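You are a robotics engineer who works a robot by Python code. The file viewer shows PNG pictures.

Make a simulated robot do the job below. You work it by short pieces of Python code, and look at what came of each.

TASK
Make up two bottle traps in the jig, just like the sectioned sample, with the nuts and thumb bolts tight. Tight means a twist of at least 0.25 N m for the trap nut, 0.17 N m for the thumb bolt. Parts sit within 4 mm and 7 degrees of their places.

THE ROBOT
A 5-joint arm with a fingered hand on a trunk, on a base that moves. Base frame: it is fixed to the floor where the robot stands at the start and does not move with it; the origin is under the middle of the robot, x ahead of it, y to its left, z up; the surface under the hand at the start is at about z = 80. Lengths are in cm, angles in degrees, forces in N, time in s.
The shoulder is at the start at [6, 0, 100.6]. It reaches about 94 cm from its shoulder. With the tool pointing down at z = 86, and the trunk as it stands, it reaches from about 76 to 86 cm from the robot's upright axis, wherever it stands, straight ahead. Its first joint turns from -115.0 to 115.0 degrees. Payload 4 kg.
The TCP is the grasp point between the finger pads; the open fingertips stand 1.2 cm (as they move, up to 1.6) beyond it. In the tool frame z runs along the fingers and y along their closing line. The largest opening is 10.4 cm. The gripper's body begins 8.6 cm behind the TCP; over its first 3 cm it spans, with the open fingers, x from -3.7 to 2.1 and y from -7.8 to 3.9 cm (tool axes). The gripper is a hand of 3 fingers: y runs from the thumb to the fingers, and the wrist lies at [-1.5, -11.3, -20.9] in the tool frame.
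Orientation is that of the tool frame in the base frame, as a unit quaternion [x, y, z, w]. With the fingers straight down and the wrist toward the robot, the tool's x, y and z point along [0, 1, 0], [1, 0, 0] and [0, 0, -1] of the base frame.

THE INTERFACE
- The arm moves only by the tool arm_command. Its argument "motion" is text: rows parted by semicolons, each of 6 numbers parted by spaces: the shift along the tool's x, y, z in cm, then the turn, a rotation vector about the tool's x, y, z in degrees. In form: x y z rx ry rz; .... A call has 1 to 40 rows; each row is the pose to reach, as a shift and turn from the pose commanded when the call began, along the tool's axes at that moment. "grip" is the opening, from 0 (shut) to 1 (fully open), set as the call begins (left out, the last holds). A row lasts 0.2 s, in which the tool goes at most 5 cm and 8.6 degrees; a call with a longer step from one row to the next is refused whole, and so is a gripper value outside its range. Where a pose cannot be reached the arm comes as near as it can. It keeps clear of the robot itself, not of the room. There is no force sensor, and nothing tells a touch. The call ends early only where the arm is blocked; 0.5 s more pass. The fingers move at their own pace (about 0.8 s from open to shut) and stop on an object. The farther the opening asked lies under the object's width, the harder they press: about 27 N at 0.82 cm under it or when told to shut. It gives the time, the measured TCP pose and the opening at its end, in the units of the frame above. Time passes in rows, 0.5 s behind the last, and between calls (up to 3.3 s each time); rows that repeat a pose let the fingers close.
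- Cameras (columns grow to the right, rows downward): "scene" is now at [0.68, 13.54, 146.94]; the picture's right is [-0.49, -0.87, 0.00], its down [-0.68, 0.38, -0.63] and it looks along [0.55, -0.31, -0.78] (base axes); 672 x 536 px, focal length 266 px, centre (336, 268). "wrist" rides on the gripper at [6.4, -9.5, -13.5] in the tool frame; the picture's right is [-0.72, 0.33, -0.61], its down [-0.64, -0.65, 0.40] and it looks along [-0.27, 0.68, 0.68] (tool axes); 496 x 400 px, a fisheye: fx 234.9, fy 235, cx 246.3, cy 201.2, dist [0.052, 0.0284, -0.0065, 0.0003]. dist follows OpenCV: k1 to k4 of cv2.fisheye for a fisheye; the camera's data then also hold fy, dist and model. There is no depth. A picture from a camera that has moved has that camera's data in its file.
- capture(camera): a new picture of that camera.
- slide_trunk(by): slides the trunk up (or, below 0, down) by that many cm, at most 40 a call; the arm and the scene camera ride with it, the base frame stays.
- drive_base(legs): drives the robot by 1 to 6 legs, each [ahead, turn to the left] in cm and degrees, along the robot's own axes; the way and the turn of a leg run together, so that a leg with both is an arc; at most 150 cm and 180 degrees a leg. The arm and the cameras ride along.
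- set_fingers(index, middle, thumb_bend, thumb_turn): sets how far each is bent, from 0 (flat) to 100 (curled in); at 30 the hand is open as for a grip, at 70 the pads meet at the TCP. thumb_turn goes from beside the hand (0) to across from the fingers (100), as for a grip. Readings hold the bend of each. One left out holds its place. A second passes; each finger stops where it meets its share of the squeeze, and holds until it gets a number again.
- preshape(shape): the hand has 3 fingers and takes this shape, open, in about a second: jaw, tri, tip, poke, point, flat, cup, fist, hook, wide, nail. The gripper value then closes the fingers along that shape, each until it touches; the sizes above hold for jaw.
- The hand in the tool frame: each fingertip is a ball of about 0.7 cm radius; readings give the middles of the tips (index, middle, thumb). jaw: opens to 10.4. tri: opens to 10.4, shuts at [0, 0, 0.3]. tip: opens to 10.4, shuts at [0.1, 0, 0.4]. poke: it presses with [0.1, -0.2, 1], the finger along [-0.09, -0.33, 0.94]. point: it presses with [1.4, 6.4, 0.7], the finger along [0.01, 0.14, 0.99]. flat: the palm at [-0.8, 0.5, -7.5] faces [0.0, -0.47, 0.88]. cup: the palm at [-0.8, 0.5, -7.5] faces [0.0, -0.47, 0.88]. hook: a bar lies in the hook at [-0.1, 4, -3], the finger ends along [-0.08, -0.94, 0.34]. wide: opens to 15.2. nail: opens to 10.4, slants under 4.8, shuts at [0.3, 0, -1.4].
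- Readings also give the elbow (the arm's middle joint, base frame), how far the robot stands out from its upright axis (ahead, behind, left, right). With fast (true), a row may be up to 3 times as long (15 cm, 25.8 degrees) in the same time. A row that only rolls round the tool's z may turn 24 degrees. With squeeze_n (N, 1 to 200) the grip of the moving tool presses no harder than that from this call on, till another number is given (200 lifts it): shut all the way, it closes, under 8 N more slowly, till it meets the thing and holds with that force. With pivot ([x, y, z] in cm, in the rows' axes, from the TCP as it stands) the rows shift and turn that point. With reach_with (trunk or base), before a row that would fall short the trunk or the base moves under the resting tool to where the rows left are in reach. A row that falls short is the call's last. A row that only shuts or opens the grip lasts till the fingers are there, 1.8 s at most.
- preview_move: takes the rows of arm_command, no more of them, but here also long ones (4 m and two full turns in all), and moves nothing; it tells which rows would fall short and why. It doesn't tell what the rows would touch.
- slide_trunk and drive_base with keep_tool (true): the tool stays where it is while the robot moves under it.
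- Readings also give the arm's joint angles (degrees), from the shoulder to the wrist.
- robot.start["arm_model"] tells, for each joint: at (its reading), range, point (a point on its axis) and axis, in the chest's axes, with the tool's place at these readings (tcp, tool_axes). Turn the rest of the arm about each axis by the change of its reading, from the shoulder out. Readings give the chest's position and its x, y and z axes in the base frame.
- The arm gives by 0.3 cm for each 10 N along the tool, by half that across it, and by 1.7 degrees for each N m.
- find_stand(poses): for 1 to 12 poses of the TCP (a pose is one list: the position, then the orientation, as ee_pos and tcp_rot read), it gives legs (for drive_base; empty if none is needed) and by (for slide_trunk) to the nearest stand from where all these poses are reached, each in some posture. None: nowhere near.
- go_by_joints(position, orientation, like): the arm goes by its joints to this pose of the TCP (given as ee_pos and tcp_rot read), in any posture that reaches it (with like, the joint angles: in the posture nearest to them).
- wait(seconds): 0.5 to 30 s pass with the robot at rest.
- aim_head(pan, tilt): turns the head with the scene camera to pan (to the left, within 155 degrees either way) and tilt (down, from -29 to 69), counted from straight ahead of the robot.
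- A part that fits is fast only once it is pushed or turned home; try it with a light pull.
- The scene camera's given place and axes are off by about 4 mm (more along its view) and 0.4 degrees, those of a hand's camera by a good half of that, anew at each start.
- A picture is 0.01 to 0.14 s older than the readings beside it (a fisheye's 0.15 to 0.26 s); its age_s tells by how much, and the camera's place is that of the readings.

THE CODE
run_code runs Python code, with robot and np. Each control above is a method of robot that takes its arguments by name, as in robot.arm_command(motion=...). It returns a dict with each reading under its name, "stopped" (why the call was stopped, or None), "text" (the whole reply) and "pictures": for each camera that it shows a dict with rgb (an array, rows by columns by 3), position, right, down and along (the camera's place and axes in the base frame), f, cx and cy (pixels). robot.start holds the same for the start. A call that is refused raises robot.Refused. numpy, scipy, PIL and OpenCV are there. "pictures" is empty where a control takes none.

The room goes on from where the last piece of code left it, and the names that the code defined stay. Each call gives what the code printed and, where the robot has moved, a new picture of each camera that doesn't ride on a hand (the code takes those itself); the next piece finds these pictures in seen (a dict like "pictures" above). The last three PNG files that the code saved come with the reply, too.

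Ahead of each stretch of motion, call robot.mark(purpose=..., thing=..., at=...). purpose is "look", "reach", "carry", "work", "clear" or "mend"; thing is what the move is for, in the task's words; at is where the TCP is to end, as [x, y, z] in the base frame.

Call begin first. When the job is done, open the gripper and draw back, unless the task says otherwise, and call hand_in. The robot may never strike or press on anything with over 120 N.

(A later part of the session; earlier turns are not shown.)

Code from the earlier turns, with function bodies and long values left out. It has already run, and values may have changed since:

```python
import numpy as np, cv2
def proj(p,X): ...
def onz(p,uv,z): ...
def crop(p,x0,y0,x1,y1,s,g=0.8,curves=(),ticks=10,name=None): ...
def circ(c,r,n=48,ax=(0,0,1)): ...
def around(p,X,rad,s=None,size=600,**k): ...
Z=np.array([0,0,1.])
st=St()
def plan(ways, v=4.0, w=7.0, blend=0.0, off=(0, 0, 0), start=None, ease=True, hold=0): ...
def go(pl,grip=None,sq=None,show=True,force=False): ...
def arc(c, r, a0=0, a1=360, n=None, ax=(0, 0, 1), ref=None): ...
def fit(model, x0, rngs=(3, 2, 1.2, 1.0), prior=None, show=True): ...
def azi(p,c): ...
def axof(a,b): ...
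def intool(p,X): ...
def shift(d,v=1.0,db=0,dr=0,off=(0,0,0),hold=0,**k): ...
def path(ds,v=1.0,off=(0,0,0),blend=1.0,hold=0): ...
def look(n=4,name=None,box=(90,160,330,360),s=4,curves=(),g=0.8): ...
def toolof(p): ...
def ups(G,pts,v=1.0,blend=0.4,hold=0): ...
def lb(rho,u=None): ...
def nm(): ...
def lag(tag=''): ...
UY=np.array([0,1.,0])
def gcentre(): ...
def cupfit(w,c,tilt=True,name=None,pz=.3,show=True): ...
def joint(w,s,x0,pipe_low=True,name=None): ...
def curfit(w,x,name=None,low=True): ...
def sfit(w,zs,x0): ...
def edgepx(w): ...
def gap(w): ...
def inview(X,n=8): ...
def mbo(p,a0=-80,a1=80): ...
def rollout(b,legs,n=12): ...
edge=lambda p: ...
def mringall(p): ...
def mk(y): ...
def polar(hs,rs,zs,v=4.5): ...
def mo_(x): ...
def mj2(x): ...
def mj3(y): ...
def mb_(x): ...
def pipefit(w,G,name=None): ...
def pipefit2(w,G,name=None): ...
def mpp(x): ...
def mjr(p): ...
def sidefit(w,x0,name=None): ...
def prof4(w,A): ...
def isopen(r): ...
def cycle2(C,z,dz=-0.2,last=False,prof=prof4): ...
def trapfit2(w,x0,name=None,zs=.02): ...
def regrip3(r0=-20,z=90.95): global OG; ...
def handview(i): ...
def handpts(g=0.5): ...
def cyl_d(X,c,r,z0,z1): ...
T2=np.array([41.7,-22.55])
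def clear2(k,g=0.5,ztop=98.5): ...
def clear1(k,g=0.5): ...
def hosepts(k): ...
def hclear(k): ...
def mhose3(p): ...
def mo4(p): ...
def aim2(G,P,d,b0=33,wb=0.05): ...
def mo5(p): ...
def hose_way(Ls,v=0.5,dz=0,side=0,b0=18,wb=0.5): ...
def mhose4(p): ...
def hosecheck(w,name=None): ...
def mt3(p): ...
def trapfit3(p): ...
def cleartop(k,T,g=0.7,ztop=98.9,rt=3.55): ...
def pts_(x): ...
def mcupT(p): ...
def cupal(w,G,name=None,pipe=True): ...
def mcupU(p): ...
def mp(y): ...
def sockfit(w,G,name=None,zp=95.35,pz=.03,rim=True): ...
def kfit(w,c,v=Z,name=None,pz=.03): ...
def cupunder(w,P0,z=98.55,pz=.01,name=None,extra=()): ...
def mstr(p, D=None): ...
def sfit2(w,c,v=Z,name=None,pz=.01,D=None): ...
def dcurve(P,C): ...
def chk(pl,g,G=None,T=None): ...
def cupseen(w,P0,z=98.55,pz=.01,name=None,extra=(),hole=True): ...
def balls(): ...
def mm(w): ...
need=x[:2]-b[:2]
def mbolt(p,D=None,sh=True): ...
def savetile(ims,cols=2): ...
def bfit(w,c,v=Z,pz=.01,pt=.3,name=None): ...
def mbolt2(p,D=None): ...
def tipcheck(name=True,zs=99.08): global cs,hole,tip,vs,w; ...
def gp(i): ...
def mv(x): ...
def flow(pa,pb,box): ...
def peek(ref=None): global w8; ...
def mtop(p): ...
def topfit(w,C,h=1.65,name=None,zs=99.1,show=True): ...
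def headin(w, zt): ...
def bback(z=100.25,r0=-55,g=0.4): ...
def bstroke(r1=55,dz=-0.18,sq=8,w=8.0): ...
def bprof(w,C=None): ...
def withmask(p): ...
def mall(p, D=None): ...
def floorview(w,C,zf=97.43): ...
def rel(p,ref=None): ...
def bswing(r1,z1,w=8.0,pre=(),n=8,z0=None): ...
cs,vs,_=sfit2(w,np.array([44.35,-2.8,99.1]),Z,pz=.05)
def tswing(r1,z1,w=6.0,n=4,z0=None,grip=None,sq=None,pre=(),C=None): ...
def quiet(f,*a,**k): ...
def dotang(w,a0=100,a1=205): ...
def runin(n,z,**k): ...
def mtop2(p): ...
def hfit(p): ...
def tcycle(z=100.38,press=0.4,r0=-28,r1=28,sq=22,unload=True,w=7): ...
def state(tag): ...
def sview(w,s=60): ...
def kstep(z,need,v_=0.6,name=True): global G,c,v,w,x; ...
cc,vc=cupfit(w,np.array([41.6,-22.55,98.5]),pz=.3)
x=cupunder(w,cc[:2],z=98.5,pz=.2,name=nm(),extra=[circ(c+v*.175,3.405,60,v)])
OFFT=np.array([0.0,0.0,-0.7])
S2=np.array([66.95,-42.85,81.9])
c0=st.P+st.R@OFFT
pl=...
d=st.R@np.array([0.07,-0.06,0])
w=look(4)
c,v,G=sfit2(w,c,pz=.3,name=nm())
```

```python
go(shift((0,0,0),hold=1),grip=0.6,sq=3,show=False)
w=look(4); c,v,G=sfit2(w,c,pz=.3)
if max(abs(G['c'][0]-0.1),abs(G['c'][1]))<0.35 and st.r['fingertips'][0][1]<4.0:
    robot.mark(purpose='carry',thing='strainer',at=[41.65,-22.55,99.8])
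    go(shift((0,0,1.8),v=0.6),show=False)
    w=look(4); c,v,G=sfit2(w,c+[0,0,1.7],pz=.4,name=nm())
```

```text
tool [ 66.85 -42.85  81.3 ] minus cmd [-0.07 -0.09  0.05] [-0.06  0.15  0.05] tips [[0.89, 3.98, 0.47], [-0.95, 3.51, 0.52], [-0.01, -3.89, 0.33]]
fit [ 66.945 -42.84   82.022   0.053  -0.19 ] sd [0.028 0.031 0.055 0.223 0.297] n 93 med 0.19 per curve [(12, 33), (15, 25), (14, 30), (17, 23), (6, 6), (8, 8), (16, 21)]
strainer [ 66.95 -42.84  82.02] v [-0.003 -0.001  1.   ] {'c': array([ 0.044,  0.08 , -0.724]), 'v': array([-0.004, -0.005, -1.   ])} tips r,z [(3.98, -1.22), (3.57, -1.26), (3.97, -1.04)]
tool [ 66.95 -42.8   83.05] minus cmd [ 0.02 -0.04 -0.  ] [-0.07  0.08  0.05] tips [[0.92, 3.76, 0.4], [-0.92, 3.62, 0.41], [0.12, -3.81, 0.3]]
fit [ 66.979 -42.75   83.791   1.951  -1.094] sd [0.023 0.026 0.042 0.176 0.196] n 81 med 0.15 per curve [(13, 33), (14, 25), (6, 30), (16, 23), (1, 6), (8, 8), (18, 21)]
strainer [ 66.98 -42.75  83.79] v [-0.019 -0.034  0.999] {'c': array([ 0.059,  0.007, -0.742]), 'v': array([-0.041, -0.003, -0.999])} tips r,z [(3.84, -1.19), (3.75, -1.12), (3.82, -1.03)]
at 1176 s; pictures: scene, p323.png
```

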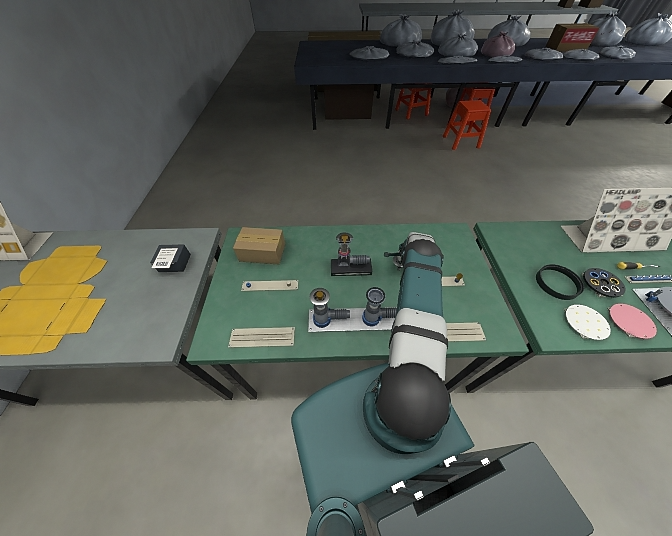

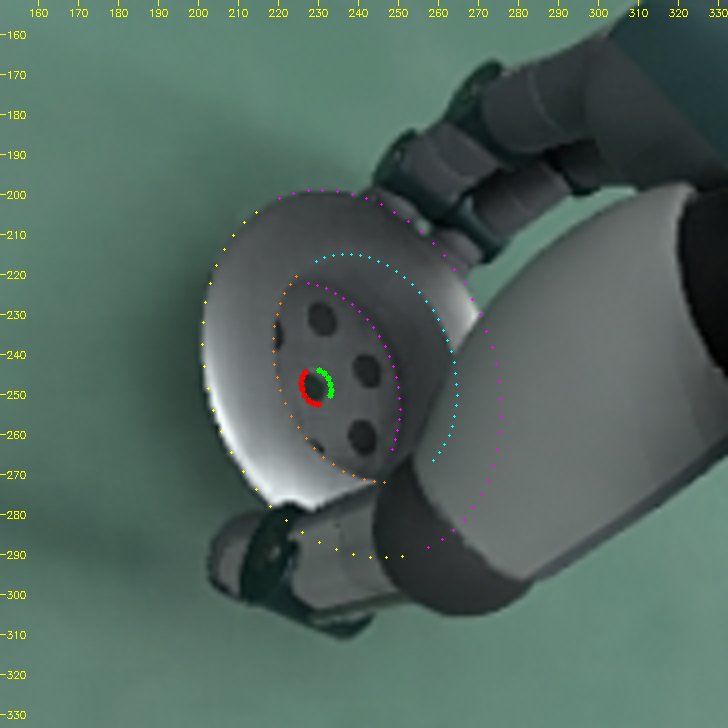

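```python
GS=dict(c=G['c'].copy(),v=G['v'].copy())
pl=ups(GS,[(65.5,-41.7,90,2.5),(55,-33.3,102,3),(45,-25.2,103.6,2.3),(41.65,-22.55,102.0,1.0)],blend=3.0)
cl=[]
for k in pl:
    c_=k['P']+k['R']@GS['c']; v_=k['R']@GS['v']; X=np.vstack([circ(c_,3.55,24,v_),circ(c_-v_*1.8,2.35,24,v_)])
    cl.append((round(cleartop(k,T2,0.6,99),1),round(float(cyl_d(X,T2,3.55,80,98.95).min()),1),k['ok']))
print(cl)
if min(min(a,b) for a,b,_ in cl)>0.8:
    go(pl,show=False)
    w=look(4); Pt,Rt=toolof(w); c,v,G=sfit2(w,Pt+Rt@GS['c'],Rt@GS['v'],pz=.4)
    x=cupseen(w,(41.62,-22.55),z=98.52,name=nm(),extra=[circ(c,3.555,60,v)])
    x2=fit(mm(w),[*x[:2],98.52,0,0],prior=[1,1,.01,2,2],rngs=(2,1.5,1.2,1))
    b=c-v*1.8; print('bowl bottom',b.round(2),'need',(x[:2]-b[:2]).round(2),(x2[:2]-b[:2]).round(2)); print(balls().round(2))
```

```text
[(np.float64(14.3), 25.1, True), (np.float64(14.8), 24.6, True), (np.float64(14.7), 23.8, True), (np.float64(13.4), 22.4, True), (np.float64(12.1), 20.4, True), (np.float64(11.2), 18.2, True), (np.float64(11.0), 16.0, True), (np.float64(11.5), 13.8, True), (np.float64(9.8), 11.7, True), (np.float64(8.3), 9.8, True), (np.float64(6.3), 7.9, True), (np.float64(4.4), 6.1, True), (np.float64(2.8), 4.4, True), (np.float64(2.4), 2.9, True), (np.float64(2.6), 2.6, True), (np.float64(2.5), 2.5, True), (np.float64(2.3), 2.3, True), (np.float64(1.9), 1.9, True), (np.float64(1.5), 1.6, True), (np.float64(1.2), 1.3, True), (np.float64(1.1), 1.2, True)]
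tool [ 41.57 -22.69 101.28] minus cmd [-0.05 -0.06  0.02] [ 0.02  0.07 -0.08] tips [[0.92, 3.76, 0.4], [-0.92, 3.62, 0.41], [0.08, -3.94, 0.36]]
fit [ 41.612 -22.693 101.965   0.976  -0.676] sd [0.04  0.03  0.06  0.239 0.265] n 91 med 0.19 per curve [(11, 33), (15, 25), (15, 30), (14, 23), (6, 6), (8, 8), (17, 21)]
strainer [ 41.61 -22.69 101.96] v [-0.012 -0.017  1.   ] {'c': array([-0.018,  0.034, -0.686]), 'v': array([-0.06 , -0.013, -0.998])} tips r,z [(3.81, -1.19), (3.7, -1.09), (3.99, -1.0)]
fit [ 41.583 -22.482  98.52    0.744   1.31 ] sd [0.022 0.02  0.012 0.731 0.595] n 46 med 0.25 per curve [(15, 21), (16, 20), (10, 12)]
fit [ 41.65  -22.465  98.52    0.041   0.469] sd [0.009 0.006 0.006 0.071 0.081] n 59 med 0.12 per curve [(7, 8), (14, 17), (13, 18), (20, 20)]
bowl bottom [ 41.63 -22.66 100.16] need [-0.05  0.18] [0.02 0.2 ]
[[ 45.44 -22.55 100.82]
 [ 44.94 -24.33 100.89]
 [ 37.72 -21.85 100.93]]
at 1180 s; pictures: scene, p324.png
```

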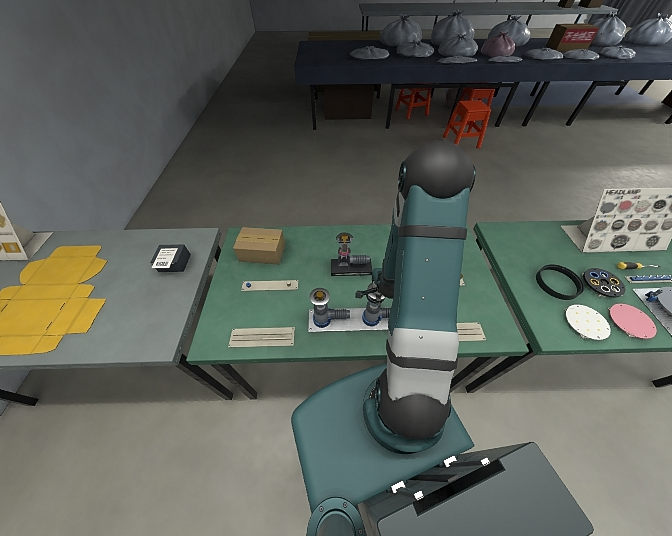

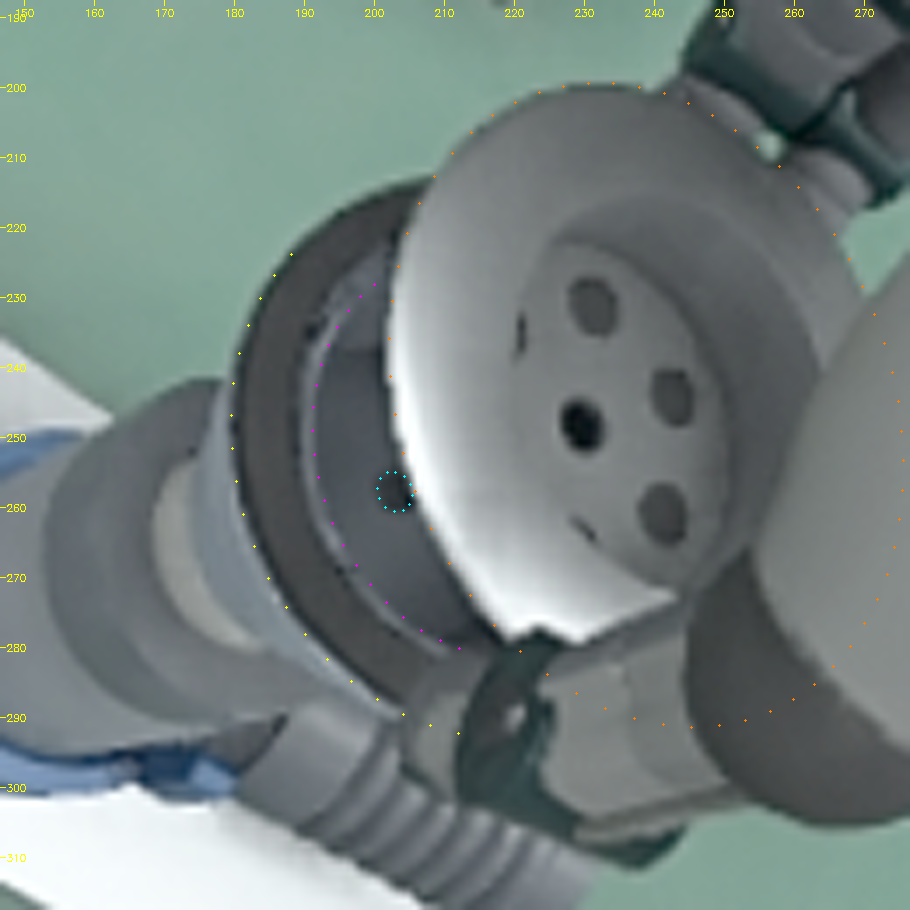

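```python
go(path([(-0.05,0.24,-0.6,0.5),(-0.05,0.24,-1.35,0.5)],blend=0.2),show=False)
def scheck(name=True):
    global w,c,v,G,x2
    w=look(4); Pt,Rt=toolof(w); c,v,G=sfit2(w,Pt+Rt@G['c'],Rt@G['v'],pz=.4)
    x2=fit(mm(w),[*x2[:2],98.52,0,0],prior=[1,1,.01,2,2],rngs=(2,1.5,1.2,1))
    b=c-v*1.8; print('bowl bottom',b.round(2),'need',(x2[:2]-b[:2]).round(2)); print(balls().round(2))
    if name: around(w,x2[:3]-Z*1,6.5,size=900,curves=[k[1][0] for k in mm(w)(x2)]+[circ(c,3.555,60,v)],name=nm(),g=0.6)
scheck()
```

```text
tool [ 41.58 -22.39  99.98] minus cmd [0.01 0.01 0.07] [-0.01  0.18  0.04] tips [[0.92, 3.76, 0.4], [-0.92, 3.62, 0.41], [0.08, -3.94, 0.36]]
fit [ 41.605 -22.371 100.696   0.971  -0.427] sd [0.039 0.028 0.058 0.228 0.249] n 86 med 0.19 per curve [(11, 33), (14, 25), (12, 30), (12, 23), (6, 6), (8, 8), (18, 21)]
strainer [ 41.61 -22.37 100.7 ] v [-0.007 -0.017  1.   ] {'c': array([-0.008,  0.013, -0.717]), 'v': array([-0.059, -0.011, -0.998])} tips r,z [(3.83, -1.21), (3.73, -1.11), (3.96, -1.04)]
fit [ 41.704 -22.465  98.52    0.047   0.383] sd [0.013 0.008 0.007 0.107 0.123] n 50 med 0.14 per curve [(2, 8), (12, 17), (11, 18), (20, 20)]
bowl bottom [ 41.62 -22.34  98.9 ] need [ 0.09 -0.13]
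[[ 45.44 -22.22  99.52]
 [ 44.96 -24.    99.58]
 [ 37.73 -21.57  99.64]]
at 1182 s; pictures: scene, p325.png
```

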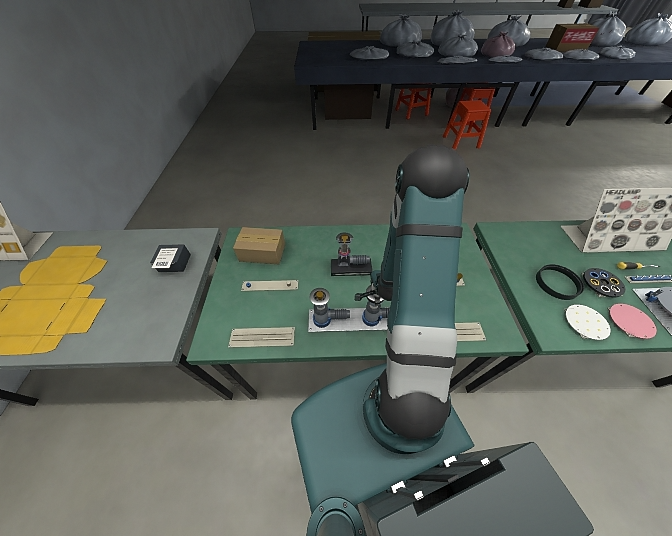

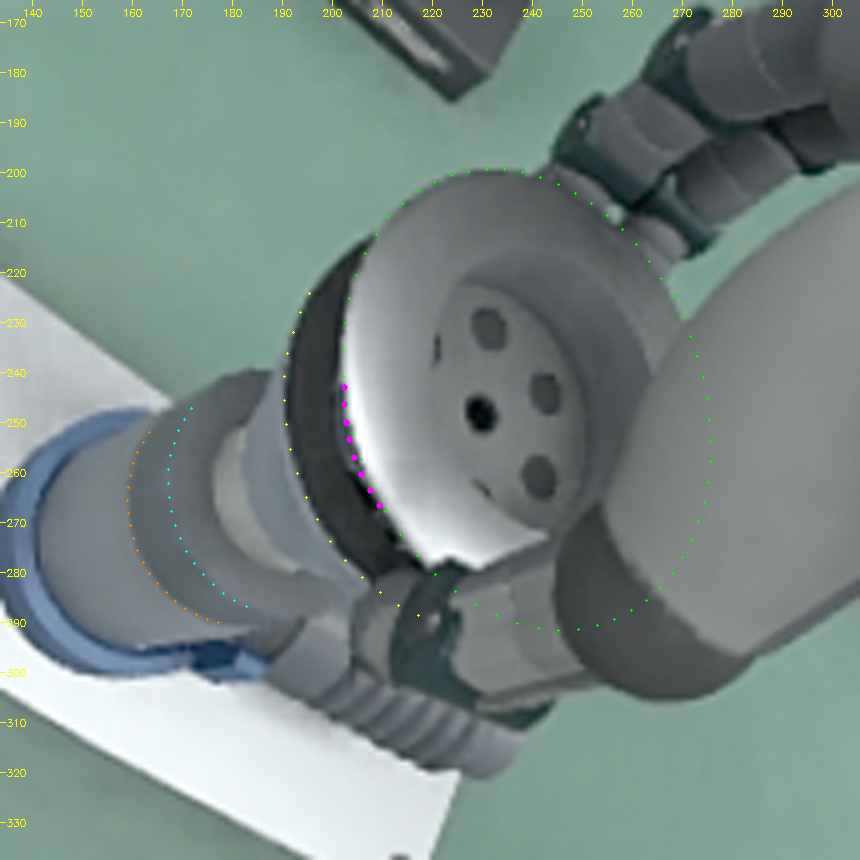

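```python
go(shift((0.03,-0.05,-0.2),v=0.2),grip=0.65,show=False)
w=look(4); c,v,G=sfit2(w,np.array([41.62,-22.42,99.2]),Z,pz=.4,name=nm())
x2=fit(mm(w),[*x2[:2],98.52,0,0],prior=[1,1,.01,2,2],rngs=(2,1.5,1.2,1))
```

```text
tool [ 41.59 -22.57  99.81] minus cmd [-0.02 -0.12  0.1 ] [-0.1   0.18  0.1 ] tips [[0.88, 4.02, 0.34], [-0.83, 4.04, 0.38], [0.01, -4.2, 0.36]]
fit [ 41.471 -22.504  99.163   0.22   -0.055] sd [0.024 0.019 0.041 0.202 0.183] n 104 med 0.15 per curve [(14, 33), (16, 25), (19, 30), (16, 23), (6, 6), (8, 8), (20, 21)]
strainer [ 41.47 -22.5   99.16] v [-0.001 -0.004  1.   ] {'c': array([ 0.069, -0.122,  0.649]), 'v': array([-0.047, -0.006, -0.999])} tips r,z [(4.23, 0.24), (4.26, 0.28), (4.08, 0.32)]
fit [ 41.571 -22.532  98.521  -0.507  -0.198] sd [0.018 0.014 0.011 0.156 0.165] n 55 med 0.22 per curve [(7, 8), (12, 17), (11, 18), (20, 20)]
at 1183 s; pictures: scene, p326.png
```

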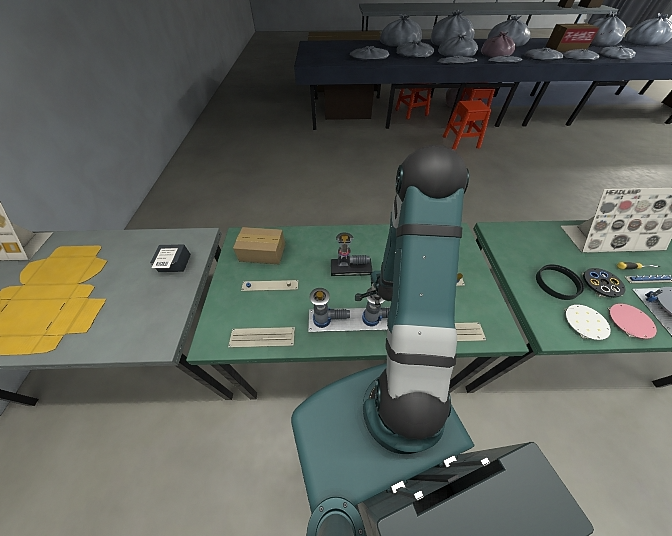

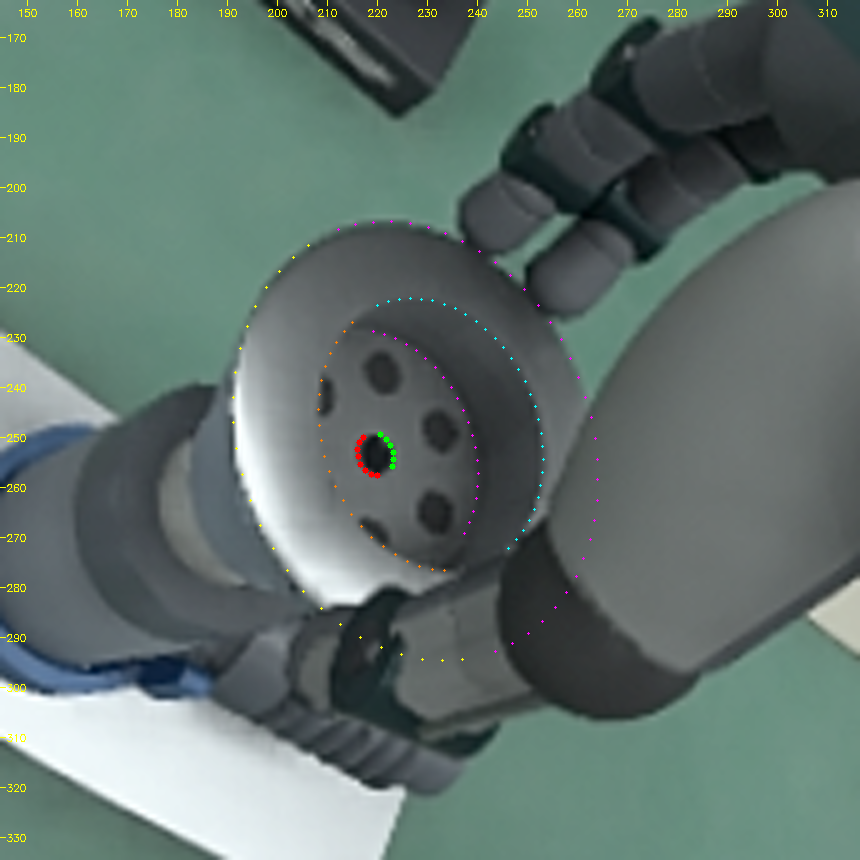

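```python
robot.mark(purpose='clear',thing='strainer',at=list((st.P+[0,0,3]).round(1)))
go(shift((0,0,0.15),v=0.3),grip=0.73,sq=10,show=False)
robot.mark(purpose='reach',thing='thumb bolt',at=[53.68,-65.72,84.5])
OFFB=np.array([-0.04,-0.08,0.35]); B2=np.array([53.68,-65.72,84.6])
c0=st.P+st.R@OFFB
pl=plan([(c0[0],c0[1],c0[2]+3.5,st.beta,st.rho,2.0),(45,-34,102.8,37,0,4.5),(52.7,-62,92.5,37,0,4.5),(B2[0],B2[1],87.4,37,0,2)],off=OFFB,blend=2.0)
print([(round(cleartop(k,T2,0.73,99.3),1),k['ok']) for k in pl])
go(pl,show=False)
w=look(4); wh=w
around(w,B2-Z*1.5,5,size=800,curves=[circ(B2,1.16,36)],name=nm(),g=0.7)
```

```text
[(np.float64(0.1), True), (np.float64(1.4), True), (np.float64(3.0), True), (np.float64(3.2), True), (np.float64(5.3), True), (np.float64(8.4), True), (np.float64(11.6), True), (np.float64(13.3), True), (np.float64(14.7), True), (np.float64(17.3), True), (np.float64(20.6), True), (np.float64(23.8), True), (np.float64(25.2), True), (np.float64(26.2), True), (np.float64(27.1), True), (np.float64(27.4), True)]
tool [ 53.91 -65.97  87.86] minus cmd [ 0.14 -0.22  0.11] [ 0.1   0.05 -0.07] tips [[0.89, 4.51, 0.37], [-0.85, 4.54, 0.38], [0.07, -4.67, 0.36]]
at 1187 s; pictures: scene, p327.png
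```

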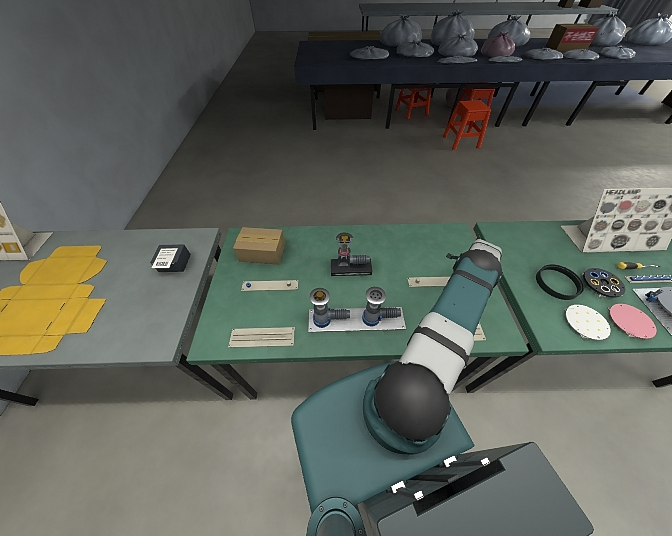

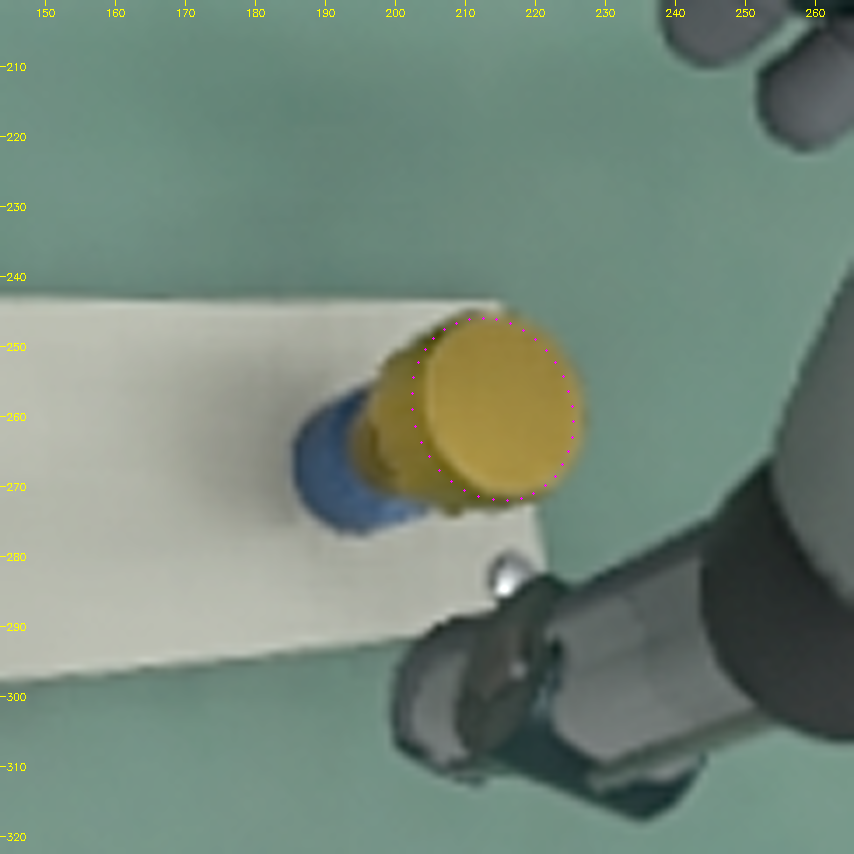

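```python
def mhold(p):
    def m(x):
        c=np.array(x[:3]); az=azi(p,c); v=Z
        return [(p,arc(c,1.15,az-60,az+85,n=12),'rgb',0),(p,arc(c,1.15,az+110,az+230,n=8),'rgb',0),(p,arc(c-v*3.02,.672,az+110,az+220,n=10),'rgb',0),(p,arc(c-v*4.3,.983,az+100,az+230,n=10),'rgb',0)]
    return m
xb=fit(mhold(w),[53.7,-65.85,84.6],prior=[1,1,.5],rngs=(3,2,1.2,1)); print(intool(w,xb))
xb0=fit(mhold(w),[53.7,-65.85,84.6],prior=[1,1,.003],rngs=(3,2,1.2,1)); print(intool(w,xb0))
Pt,Rt=toolof(w); b=(xb+xb0)/2; tgt=b-(Pt-st.P)
go(plan([(tgt[0],tgt[1],tgt[2]+1.3,37,0,1.2),(tgt[0],tgt[1],tgt[2]-0.52,37,0,0.8)],off=OFFB,blend=0.6),grip=0.42,show=False)
w=look(4); xb=fit(mhold(w),b,prior=[1,1,.5],rngs=(3,2,1.2,1)); print(intool(w,xb))
around(w,xb-Z*1.5,4.5,size=800,curves=[k[1][0] for k in mhold(w)(xb)],name=nm(),g=0.7)
```

```text
fit [ 53.702 -65.823  84.697] sd [0.006 0.019 0.032] n 43 med 0.1 per curve [(12, 12), (8, 8), (10, 10), (10, 10)]
[-0.049 -0.239  3.163]
fit [ 53.713 -65.88   84.6  ] sd [0.006 0.004 0.002] n 43 med 0.11 per curve [(12, 12), (8, 8), (10, 10), (10, 10)]
[-0.08  -0.191  3.259]
tool [ 53.59 -65.73  84.4 ] minus cmd [-0.06 -0.07  0.03] [ 0.12  0.09 -0.01] tips [[0.89, 2.96, 0.46], [-0.94, 3.0, 0.36], [0.02, -2.97, 0.37]]
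fit [ 53.64  -65.666  84.501] sd [0.007 0.021 0.03 ] n 42 med 0.11 per curve [(12, 12), (8, 8), (10, 10), (9, 10)]
[ 0.083 -0.015 -0.098]
at 1189 s; pictures: scene, p328.png
```

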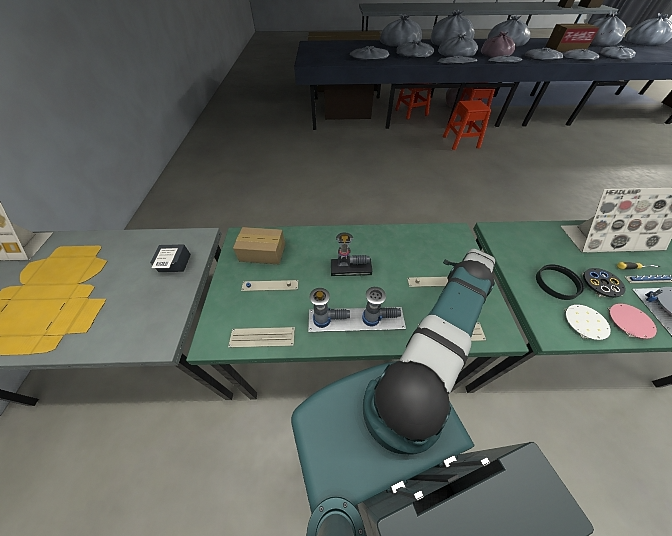

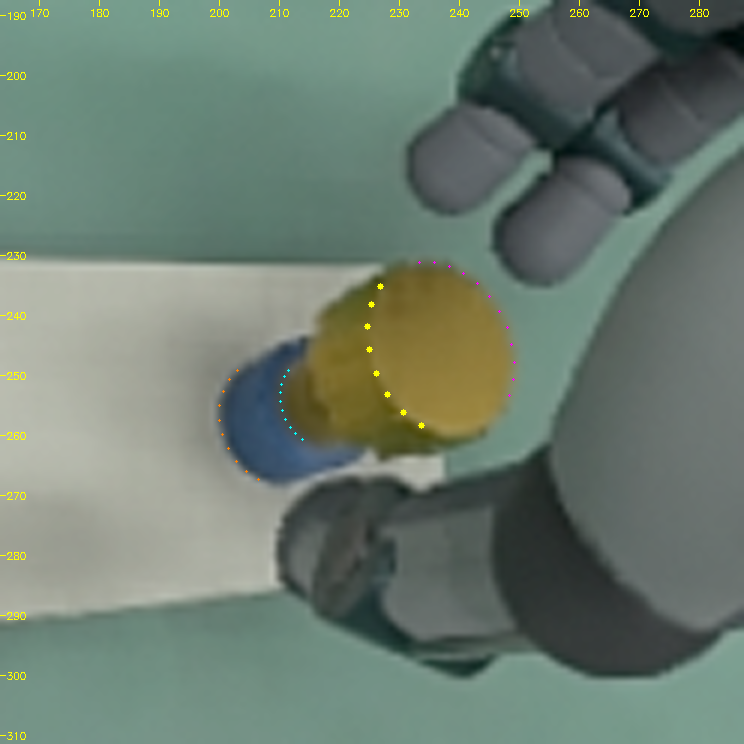

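```python
d=st.R@np.array([0.1,0.08,0]); d[2]=0
go(shift(d,v=0.3),show=False)
go(shift((0,0,0)),grip=0,sq=10,show=False)
w0=look(4); xb=fit(mhold(w0),xb,prior=[1,1,.5],rngs=(3,2,1.2,1)); TOP0=intool(w0,xb); V0=toolof(w0)[1].T@Z; print(TOP0,V0,gcentre())
robot.mark(purpose='carry',thing='thumb bolt',at=[41.6,-22.5,100.5])
go(shift((0,0,3.0),v=1.0),show=False)
w=look(6); Pt,Rt=toolof(w)
x=fit(mbolt2(w,(0.672,3.02,4.17)),[*(Pt+Rt@TOP0),0,0],prior=[1,1,.01,2,2],rngs=(2,1.5,1.2,1))
print(intool(w,x[:3]),Rt.T@axof(x[3],x[4])[:,2])
savetile([crop(w0,195,222,255,272,9,g=0.7),crop(w,195,222,255,272,9,curves=[k[1][0] for k in mbolt2(w,(0.672,3.02,4.17))(x)],g=0.7)])
```

```text
tool [ 53.85 -65.85  84.43] minus cmd [ 0.07 -0.19  0.06] [ 0.1   0.01 -0.1 ] tips [[0.85, 1.37, 0.38], [-0.77, 1.45, 0.39], [-0.04, -1.85, 0.33]]
fit [ 53.675 -65.754  84.646] sd [0.007 0.018 0.024] n 32 med 0.09 per curve [(12, 12), (4, 8), (3, 10), (10, 10)]
[-0.064 -0.188 -0.213] [ 0.001 -0.001 -1.   ] (array([-0.035, -0.118,  0.367]), np.float64(1.7317505743353787))
tool [ 53.76 -65.82  87.46] minus cmd [-0.02 -0.17  0.09] [ 0.04 -0.02 -0.13] tips [[0.85, 1.37, 0.38], [-0.91, 1.51, 0.4], [0.01, -1.78, 0.21]]
fit [ 53.718 -65.911  87.671   1.212   0.679] sd [0.007 0.009 0.005 0.179 0.214] n 40 med 0.11 per curve [(12, 12), (4, 8), (5, 5), (4, 4), (4, 8), (6, 8)]
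[-0.09   0.04  -0.213] [-0.005  0.023 -1.   ]
at 1192 s; pictures: scene, p329.png
```

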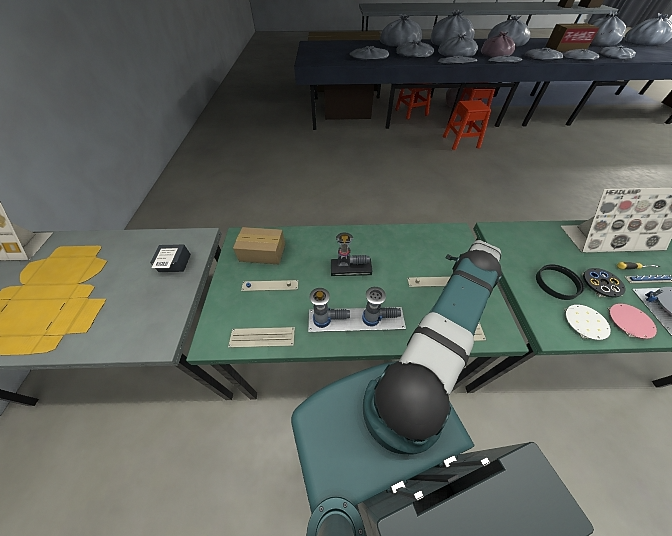

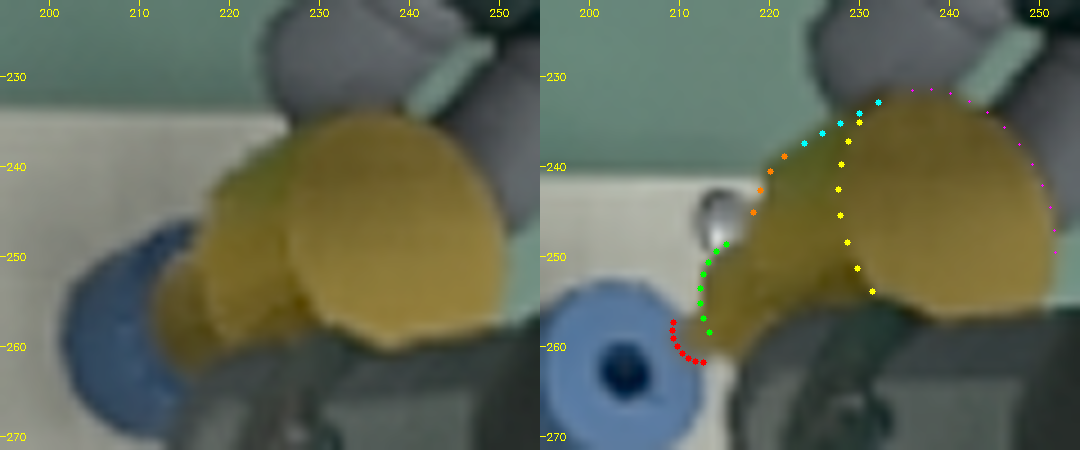

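```python
Pt,Rt=toolof(w); v=axof(x[3],x[4])[:,2]; TOP=intool(w,x[:3]); tp=x[:3]-v*4.17; TPX=proj(w,tp)[0]; print(TPX)
TIP=intool(w,onz(w,TPX,x[2]-4.1)[0]); GBT=dict(c=TIP,v=Rt.T@v); print(GBT)
pl=ups(GBT,[(50.5,-54,95,4.5),(43,-27.5,101.8,4),(41.55,-22.5,100.8,2),(41.55,-22.5,98.5,1.0)],blend=1.5)
print([((k['P']+k['R']@TIP).round(1).tolist(),round(k['q'][2]),round(cleartop(k,T2,0.25,99.3),1)) for k in pl])
go(pl,show=False)
def holecheck(C):
    global w,cs,vs,need
    w=look(8); cs,vs,_=quiet(sfit2,w,np.array([*C,99.2]),Z,pz=.3)
    Pt,Rt=toolof(w); tip=Pt+Rt@TIP; hole=cs-vs*1.668; need=hole-tip
    print('rim',cs.round(2),vs.round(3),'tip',tip.round(2),'need',need.round(2),'px hole',proj(w,hole)[0].round(1),'tip',proj(w,tip)[0].round(1))
    savetile([crop(w,195,240,231,276,16,g=0.5,curves=[circ(hole,.368,16,vs),circ(tip,.3,12)]),crop(w,175,210,265,300,6.4,g=0.7)])
holecheck((41.5,-22.5))
```

```text
[212.107 258.558]
{'c': array([-0.042, -0.093,  3.887]), 'v': array([-0.005,  0.023, -1.   ])}
[([53.5, -64.9, 84.2], 52, np.float64(26.5)), ([52.9, -62.6, 86.5], 64, np.float64(24.2)), ([52.0, -59.6, 89.4], 76, np.float64(21.6)), ([51.2, -56.6, 92.4], 86, np.float64(19.6)), ([50.3, -53.4, 95.1], 95, np.float64(18.1)), ([49.3, -49.9, 96.1], 103, np.float64(16.1)), ([48.3, -46.3, 97.0], 110, np.float64(14.9)), ([47.3, -42.7, 97.9], 116, np.float64(14.3)), ([46.3, -39.1, 98.8], 122, np.float64(11.3)), ([45.3, -35.5, 99.8], 127, np.float64(8.1)), ([44.2, -31.9, 100.7], 132, np.float64(5.7)), ([43.2, -28.3, 101.6], 137, np.float64(5.1)), ([42.5, -25.9, 101.5], 139, np.float64(5.0)), ([42.0, -24.1, 101.1], 141, np.float64(4.6)), ([41.6, -22.7, 100.5], 142, np.float64(4.0)), ([41.6, -22.5, 99.5], 142, np.float64(3.0)), ([41.6, -22.5, 98.7], 141, np.float64(2.3)), ([41.6, -22.5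, 98.5], 141, np.float64(2.0))]
tool [ 41.68 -22.58 102.41] minus cmd [ 0.12 -0.14  0.02] [-0.24 -0.06  0.17] tips [[0.85, 1.37, 0.38], [-0.91, 1.51, 0.4], [0.01, -1.78, 0.21]]
rim [ 41.53 -22.36  99.25] [0.006 0.001 1.   ] tip [ 41.67 -22.65  98.52] need [-0.15  0.29 -0.94] px hole [203.8 261.2] tip [212.1 258.6]
at 1196 s; pictures: scene, p330.png
```

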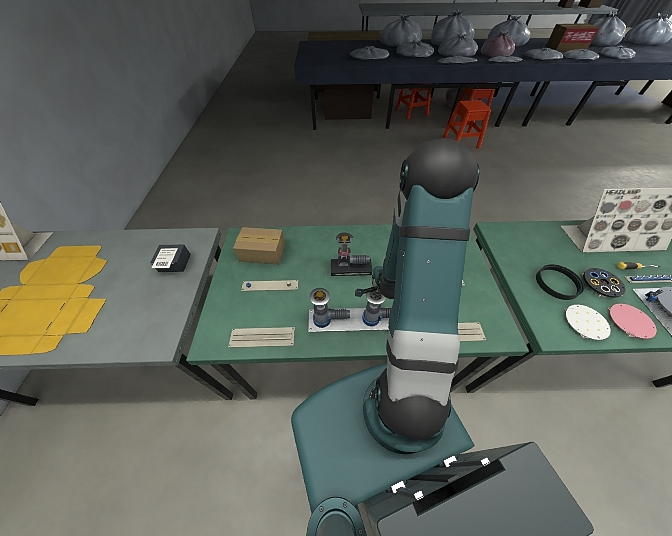

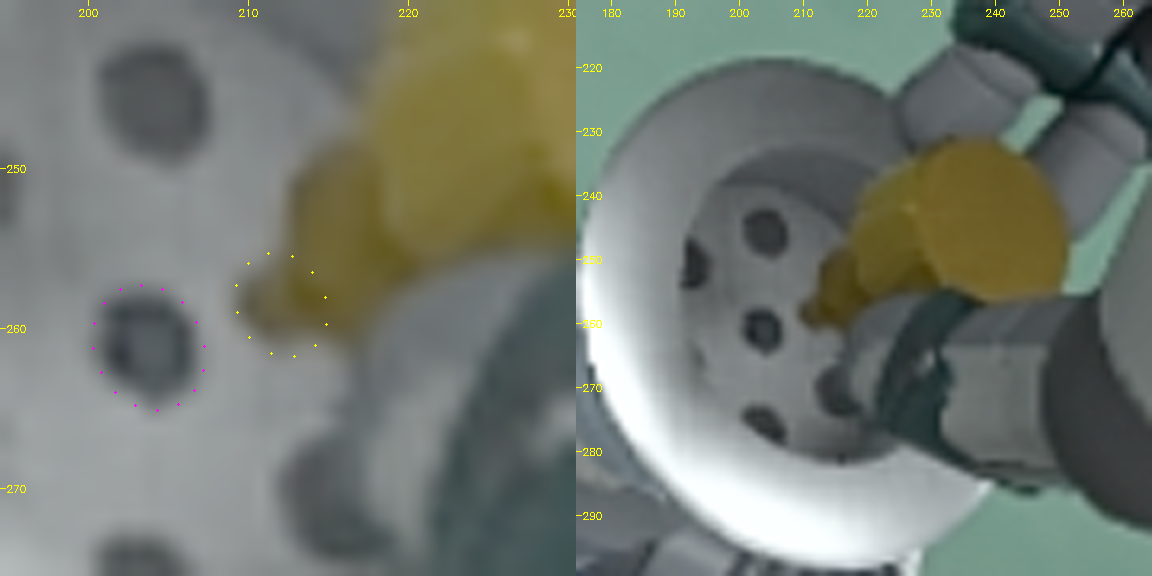

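```python
Pt,Rt=toolof(w); TIP=intool(w,onz(w,(212.1,258.4),(Pt+Rt@TOP)[2]-3.95)[0]); n_=cs-vs*1.668-(Pt+Rt@TIP); print(TIP,n_.round(2))
go(path([(n_[0],n_[1]+0.05,-0.35,0.4),(n_[0],n_[1]+0.05,n_[2]+0.2,0.35)],blend=0.15),show=False)
holecheck(cs[:2])
```

```text
[ 0.022 -0.164  3.732] [-0.09  0.21 -1.09]
tool [ 41.58 -22.34 101.58] minus cmd [ 0.1  -0.16  0.09] [-0.09 -0.11 -0.08] tips [[0.85, 1.37, 0.38], [-0.91, 1.51, 0.4], [0.01, -1.78, 0.21]]
rim [ 41.56 -22.42  99.17] [0.001 0.011 1.   ] tip [ 41.51 -22.33  97.85] need [ 0.05 -0.11 -0.35] px hole [211.3 259.2] tip [212.1 258.4]
at 1197 s; pictures: scene, p331.png
```

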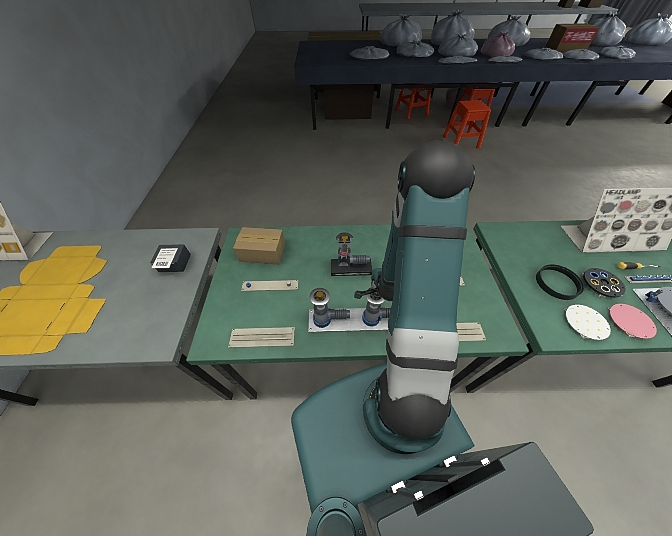

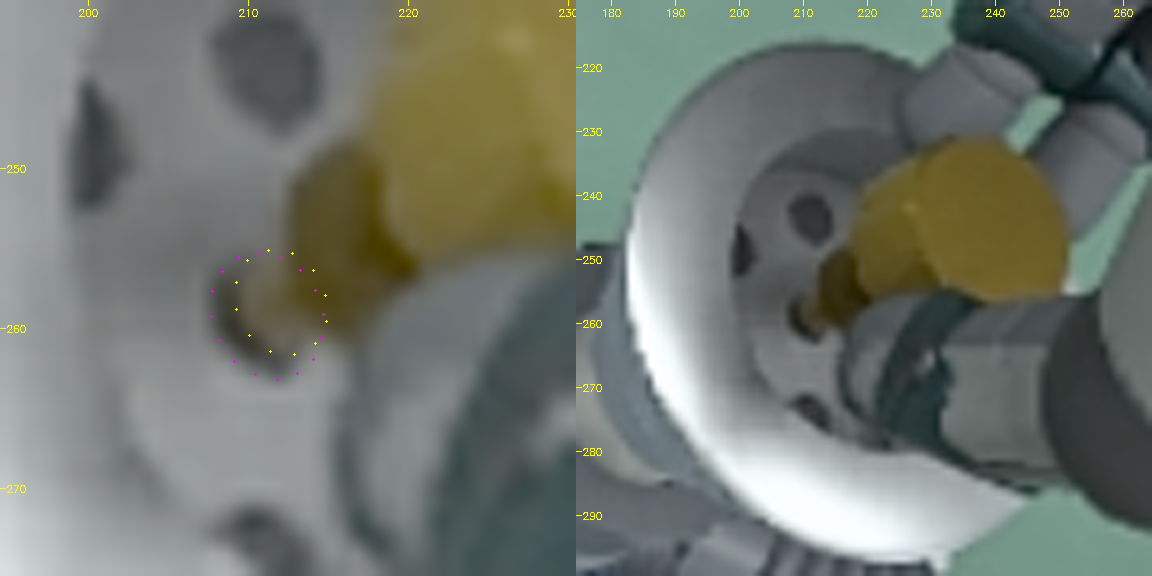

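```python
go(path([(0.04,-0.11,-0.12,0.15),(0.04,-0.11,-0.62,0.2)],blend=0),show=False); lag()
holecheck(cs[:2])
```

```text
dq [ 0.13 -0.15  0.02  0.06 -0.1 ] dP [ 0.01 -0.15  0.05] tips [0.76, 1.38, 0.35] [0.08, -1.84, 0.28] w 1.56
tool [ 41.52 -22.4  100.94] minus cmd [ 0.   -0.1   0.06] [-0.11 -0.04 -0.02] tips [[0.76, 1.38, 0.35], [-0.87, 1.4, 0.45], [0.08, -1.84, 0.28]]
rim [ 41.46 -22.37  99.33] [0.011 0.009 1.   ] tip [ 41.45 -22.38  97.2 ] need [-0.   -0.01  0.46] px hole [214.9 257.2] tip [212.1 258.4]
at 1199 s; pictures: scene, p332.png
```

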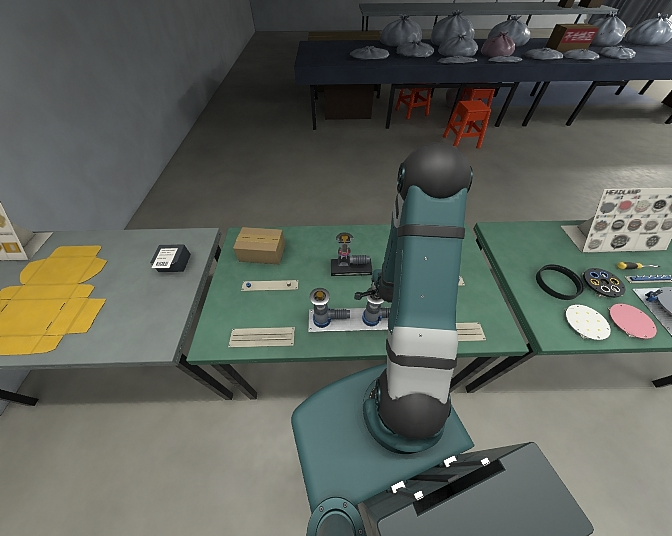

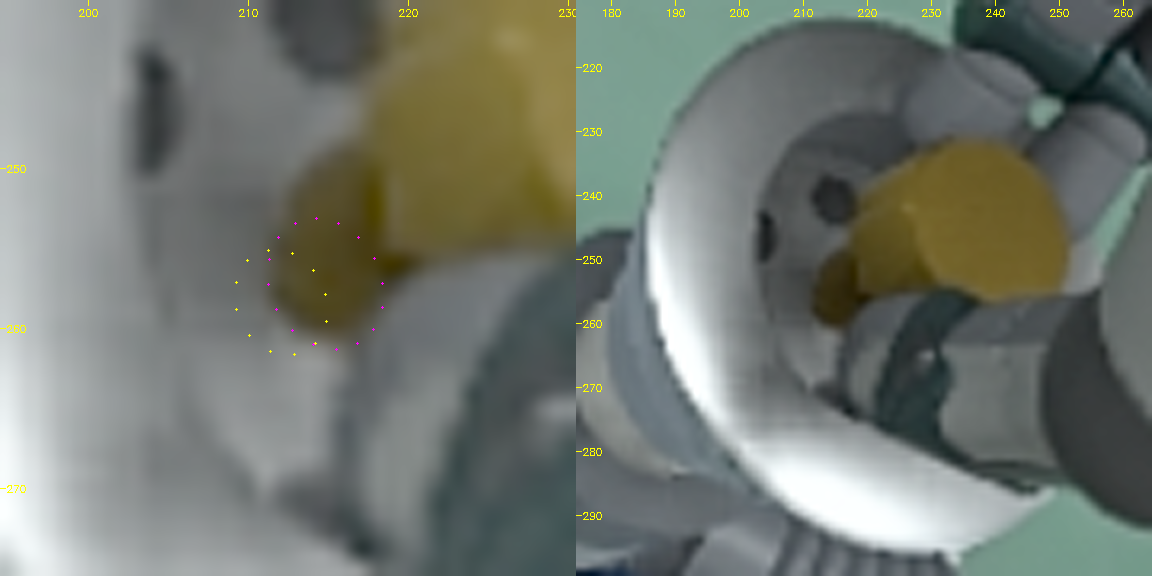

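```python
go(shift((0,0,-0.68),v=0.25),show=False); lag()
w=look(6); cs,vs,_=sfit2(w,np.array([*cs[:2],99.2]),Z,pz=.01); Pt,Rt=toolof(w)
c,v,G=bfit(w,Pt+Rt@TOP,Z,name=nm()); print(balls().round(2))
```

```text
dq [ 0.13 -0.5  -0.01  0.34 -0.1 ] dP [-0.05  0.02  0.08] tips [0.76, 1.38, 0.35] [0.03, -1.79, 0.34] w 1.63
tool [ 41.61 -22.37 100.39] minus cmd [ 0.09 -0.08  0.19] [-0.13 -0.17  0.06] tips [[0.76, 1.38, 0.35], [-0.87, 1.4, 0.45], [0.03, -1.79, 0.34]]
fit [ 41.44  -22.327  99.204  -2.86   -1.337] sd [0.013 0.012 0.013 0.624 0.389] n 64 med 0.22 per curve [(13, 33), (24, 25), (8, 30), (11, 23), (0, 6), (0, 8), (3, 21)]
strainer [ 41.44 -22.33  99.2 ] v [-0.023  0.05   0.998] {'c': array([ 0.011, -0.207,  1.177]), 'v': array([ 0.036, -0.008, -0.999])} tips r,z [(1.75, 0.84), (1.85, 0.68), (1.58, 0.85)]
fit [ 41.673 -22.411 100.601   0.11   -0.039] sd [0.037 0.023 0.016 0.513 0.482] n 30 med 0.32 per curve [(13, 14), (4, 10), (4, 5), (0, 5), (4, 4), (0, 4)]
bolt [ 41.67 -22.41 100.6 ] v [-0.001 -0.002  1.   ] {'c': array([-0.024,  0.077, -0.213]), 'v': array([-0.009,  0.027, -1.   ])} tips r,z [(1.53, -0.53), (1.59, -0.62), (1.85, -0.6)]
[[ 43.14 -21.97 100.07]
 [ 42.77 -23.56  99.98]
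 [ 39.89 -21.92 100.  ]]
at 1200 s; pictures: scene, p333.png
```

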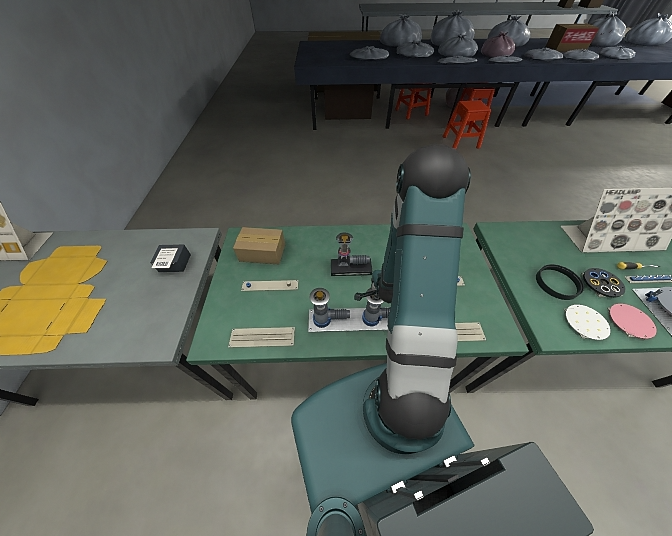

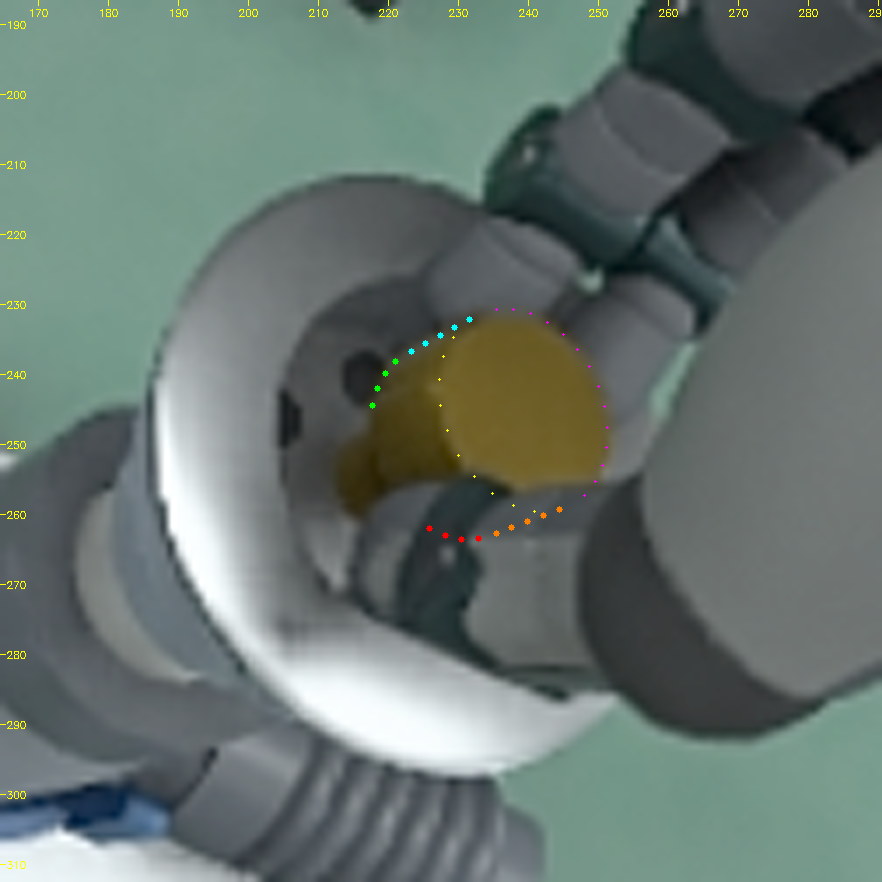

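```python
robot.mark(purpose='work',thing='thumb bolt',at=[41.55,-22.45,100.5])
OG3=np.array([-0.02,-0.1,0.35]); c0=st.P+st.R@OG3; BC=c0[:2].copy(); print(c0,st.beta,st.rho,lb(st.rho,UY))
b0=st.beta-lb(st.rho,UY)
go(plan([(*BC,c0[2]-0.05,lb(r,UY)+b0,r) for r in (4,8,13)],off=OG3,w=4,v=2),show=False); lag()
wa=look(4)
go(shift((0,0,0.7),v=0.3),show=False); wb=look(4); lag()
print('rim',flow(wa,wb,(184,212,222,240)),'jig',flow(wa,wb,(140,240,178,310)),'bolt',flow(wa,wb,(222,226,254,250)))
savetile([crop(wa,165,205,275,315,5,g=0.7),crop(wb,165,205,275,315,5,g=0.7)])
```

```text
[ 41.422 -22.289  99.844] 38.33224644621248 -0.49632100774959986 37.00103321810161
 dq [ 0.11 -0.66  0.04  0.37 -0.2 ] dP [ 0.04 -0.13  0.25] tips [0.76, 1.38, 0.35] [-0.05, -1.88, 0.22] w 1.71
tool [ 41.58 -22.51 100.45] minus cmd [ 0.08 -0.15  0.31] [-0.21 -0.24  0.02] tips [[0.76, 1.38, 0.35], [-0.92, 1.47, 0.33], [-0.05, -1.88, 0.22]]
tool [ 41.55 -22.49 100.75] minus cmd [ 0.06 -0.14 -0.09] [-0.16 -0.03  0.05] tips [[0.76, 1.38, 0.35], [-0.96, 1.41, 0.31], [0.02, -1.79, 0.29]]
 dq [ 0.11  0.04 -0.16 -0.03 -0.2 ] dP [-0.   -0.1  -0.22] tips [0.76, 1.38, 0.35] [0.02, -1.79, 0.29] w 1.72
rim (array([-0.49,  0.07], dtype=float32), 0.996) jig (array([0.66, 0.78], dtype=float32), 0.993) bolt (array([-0.41,  0.02], dtype=float32), 0.965)
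at 1203 s; pictures: scene, p334.png
```

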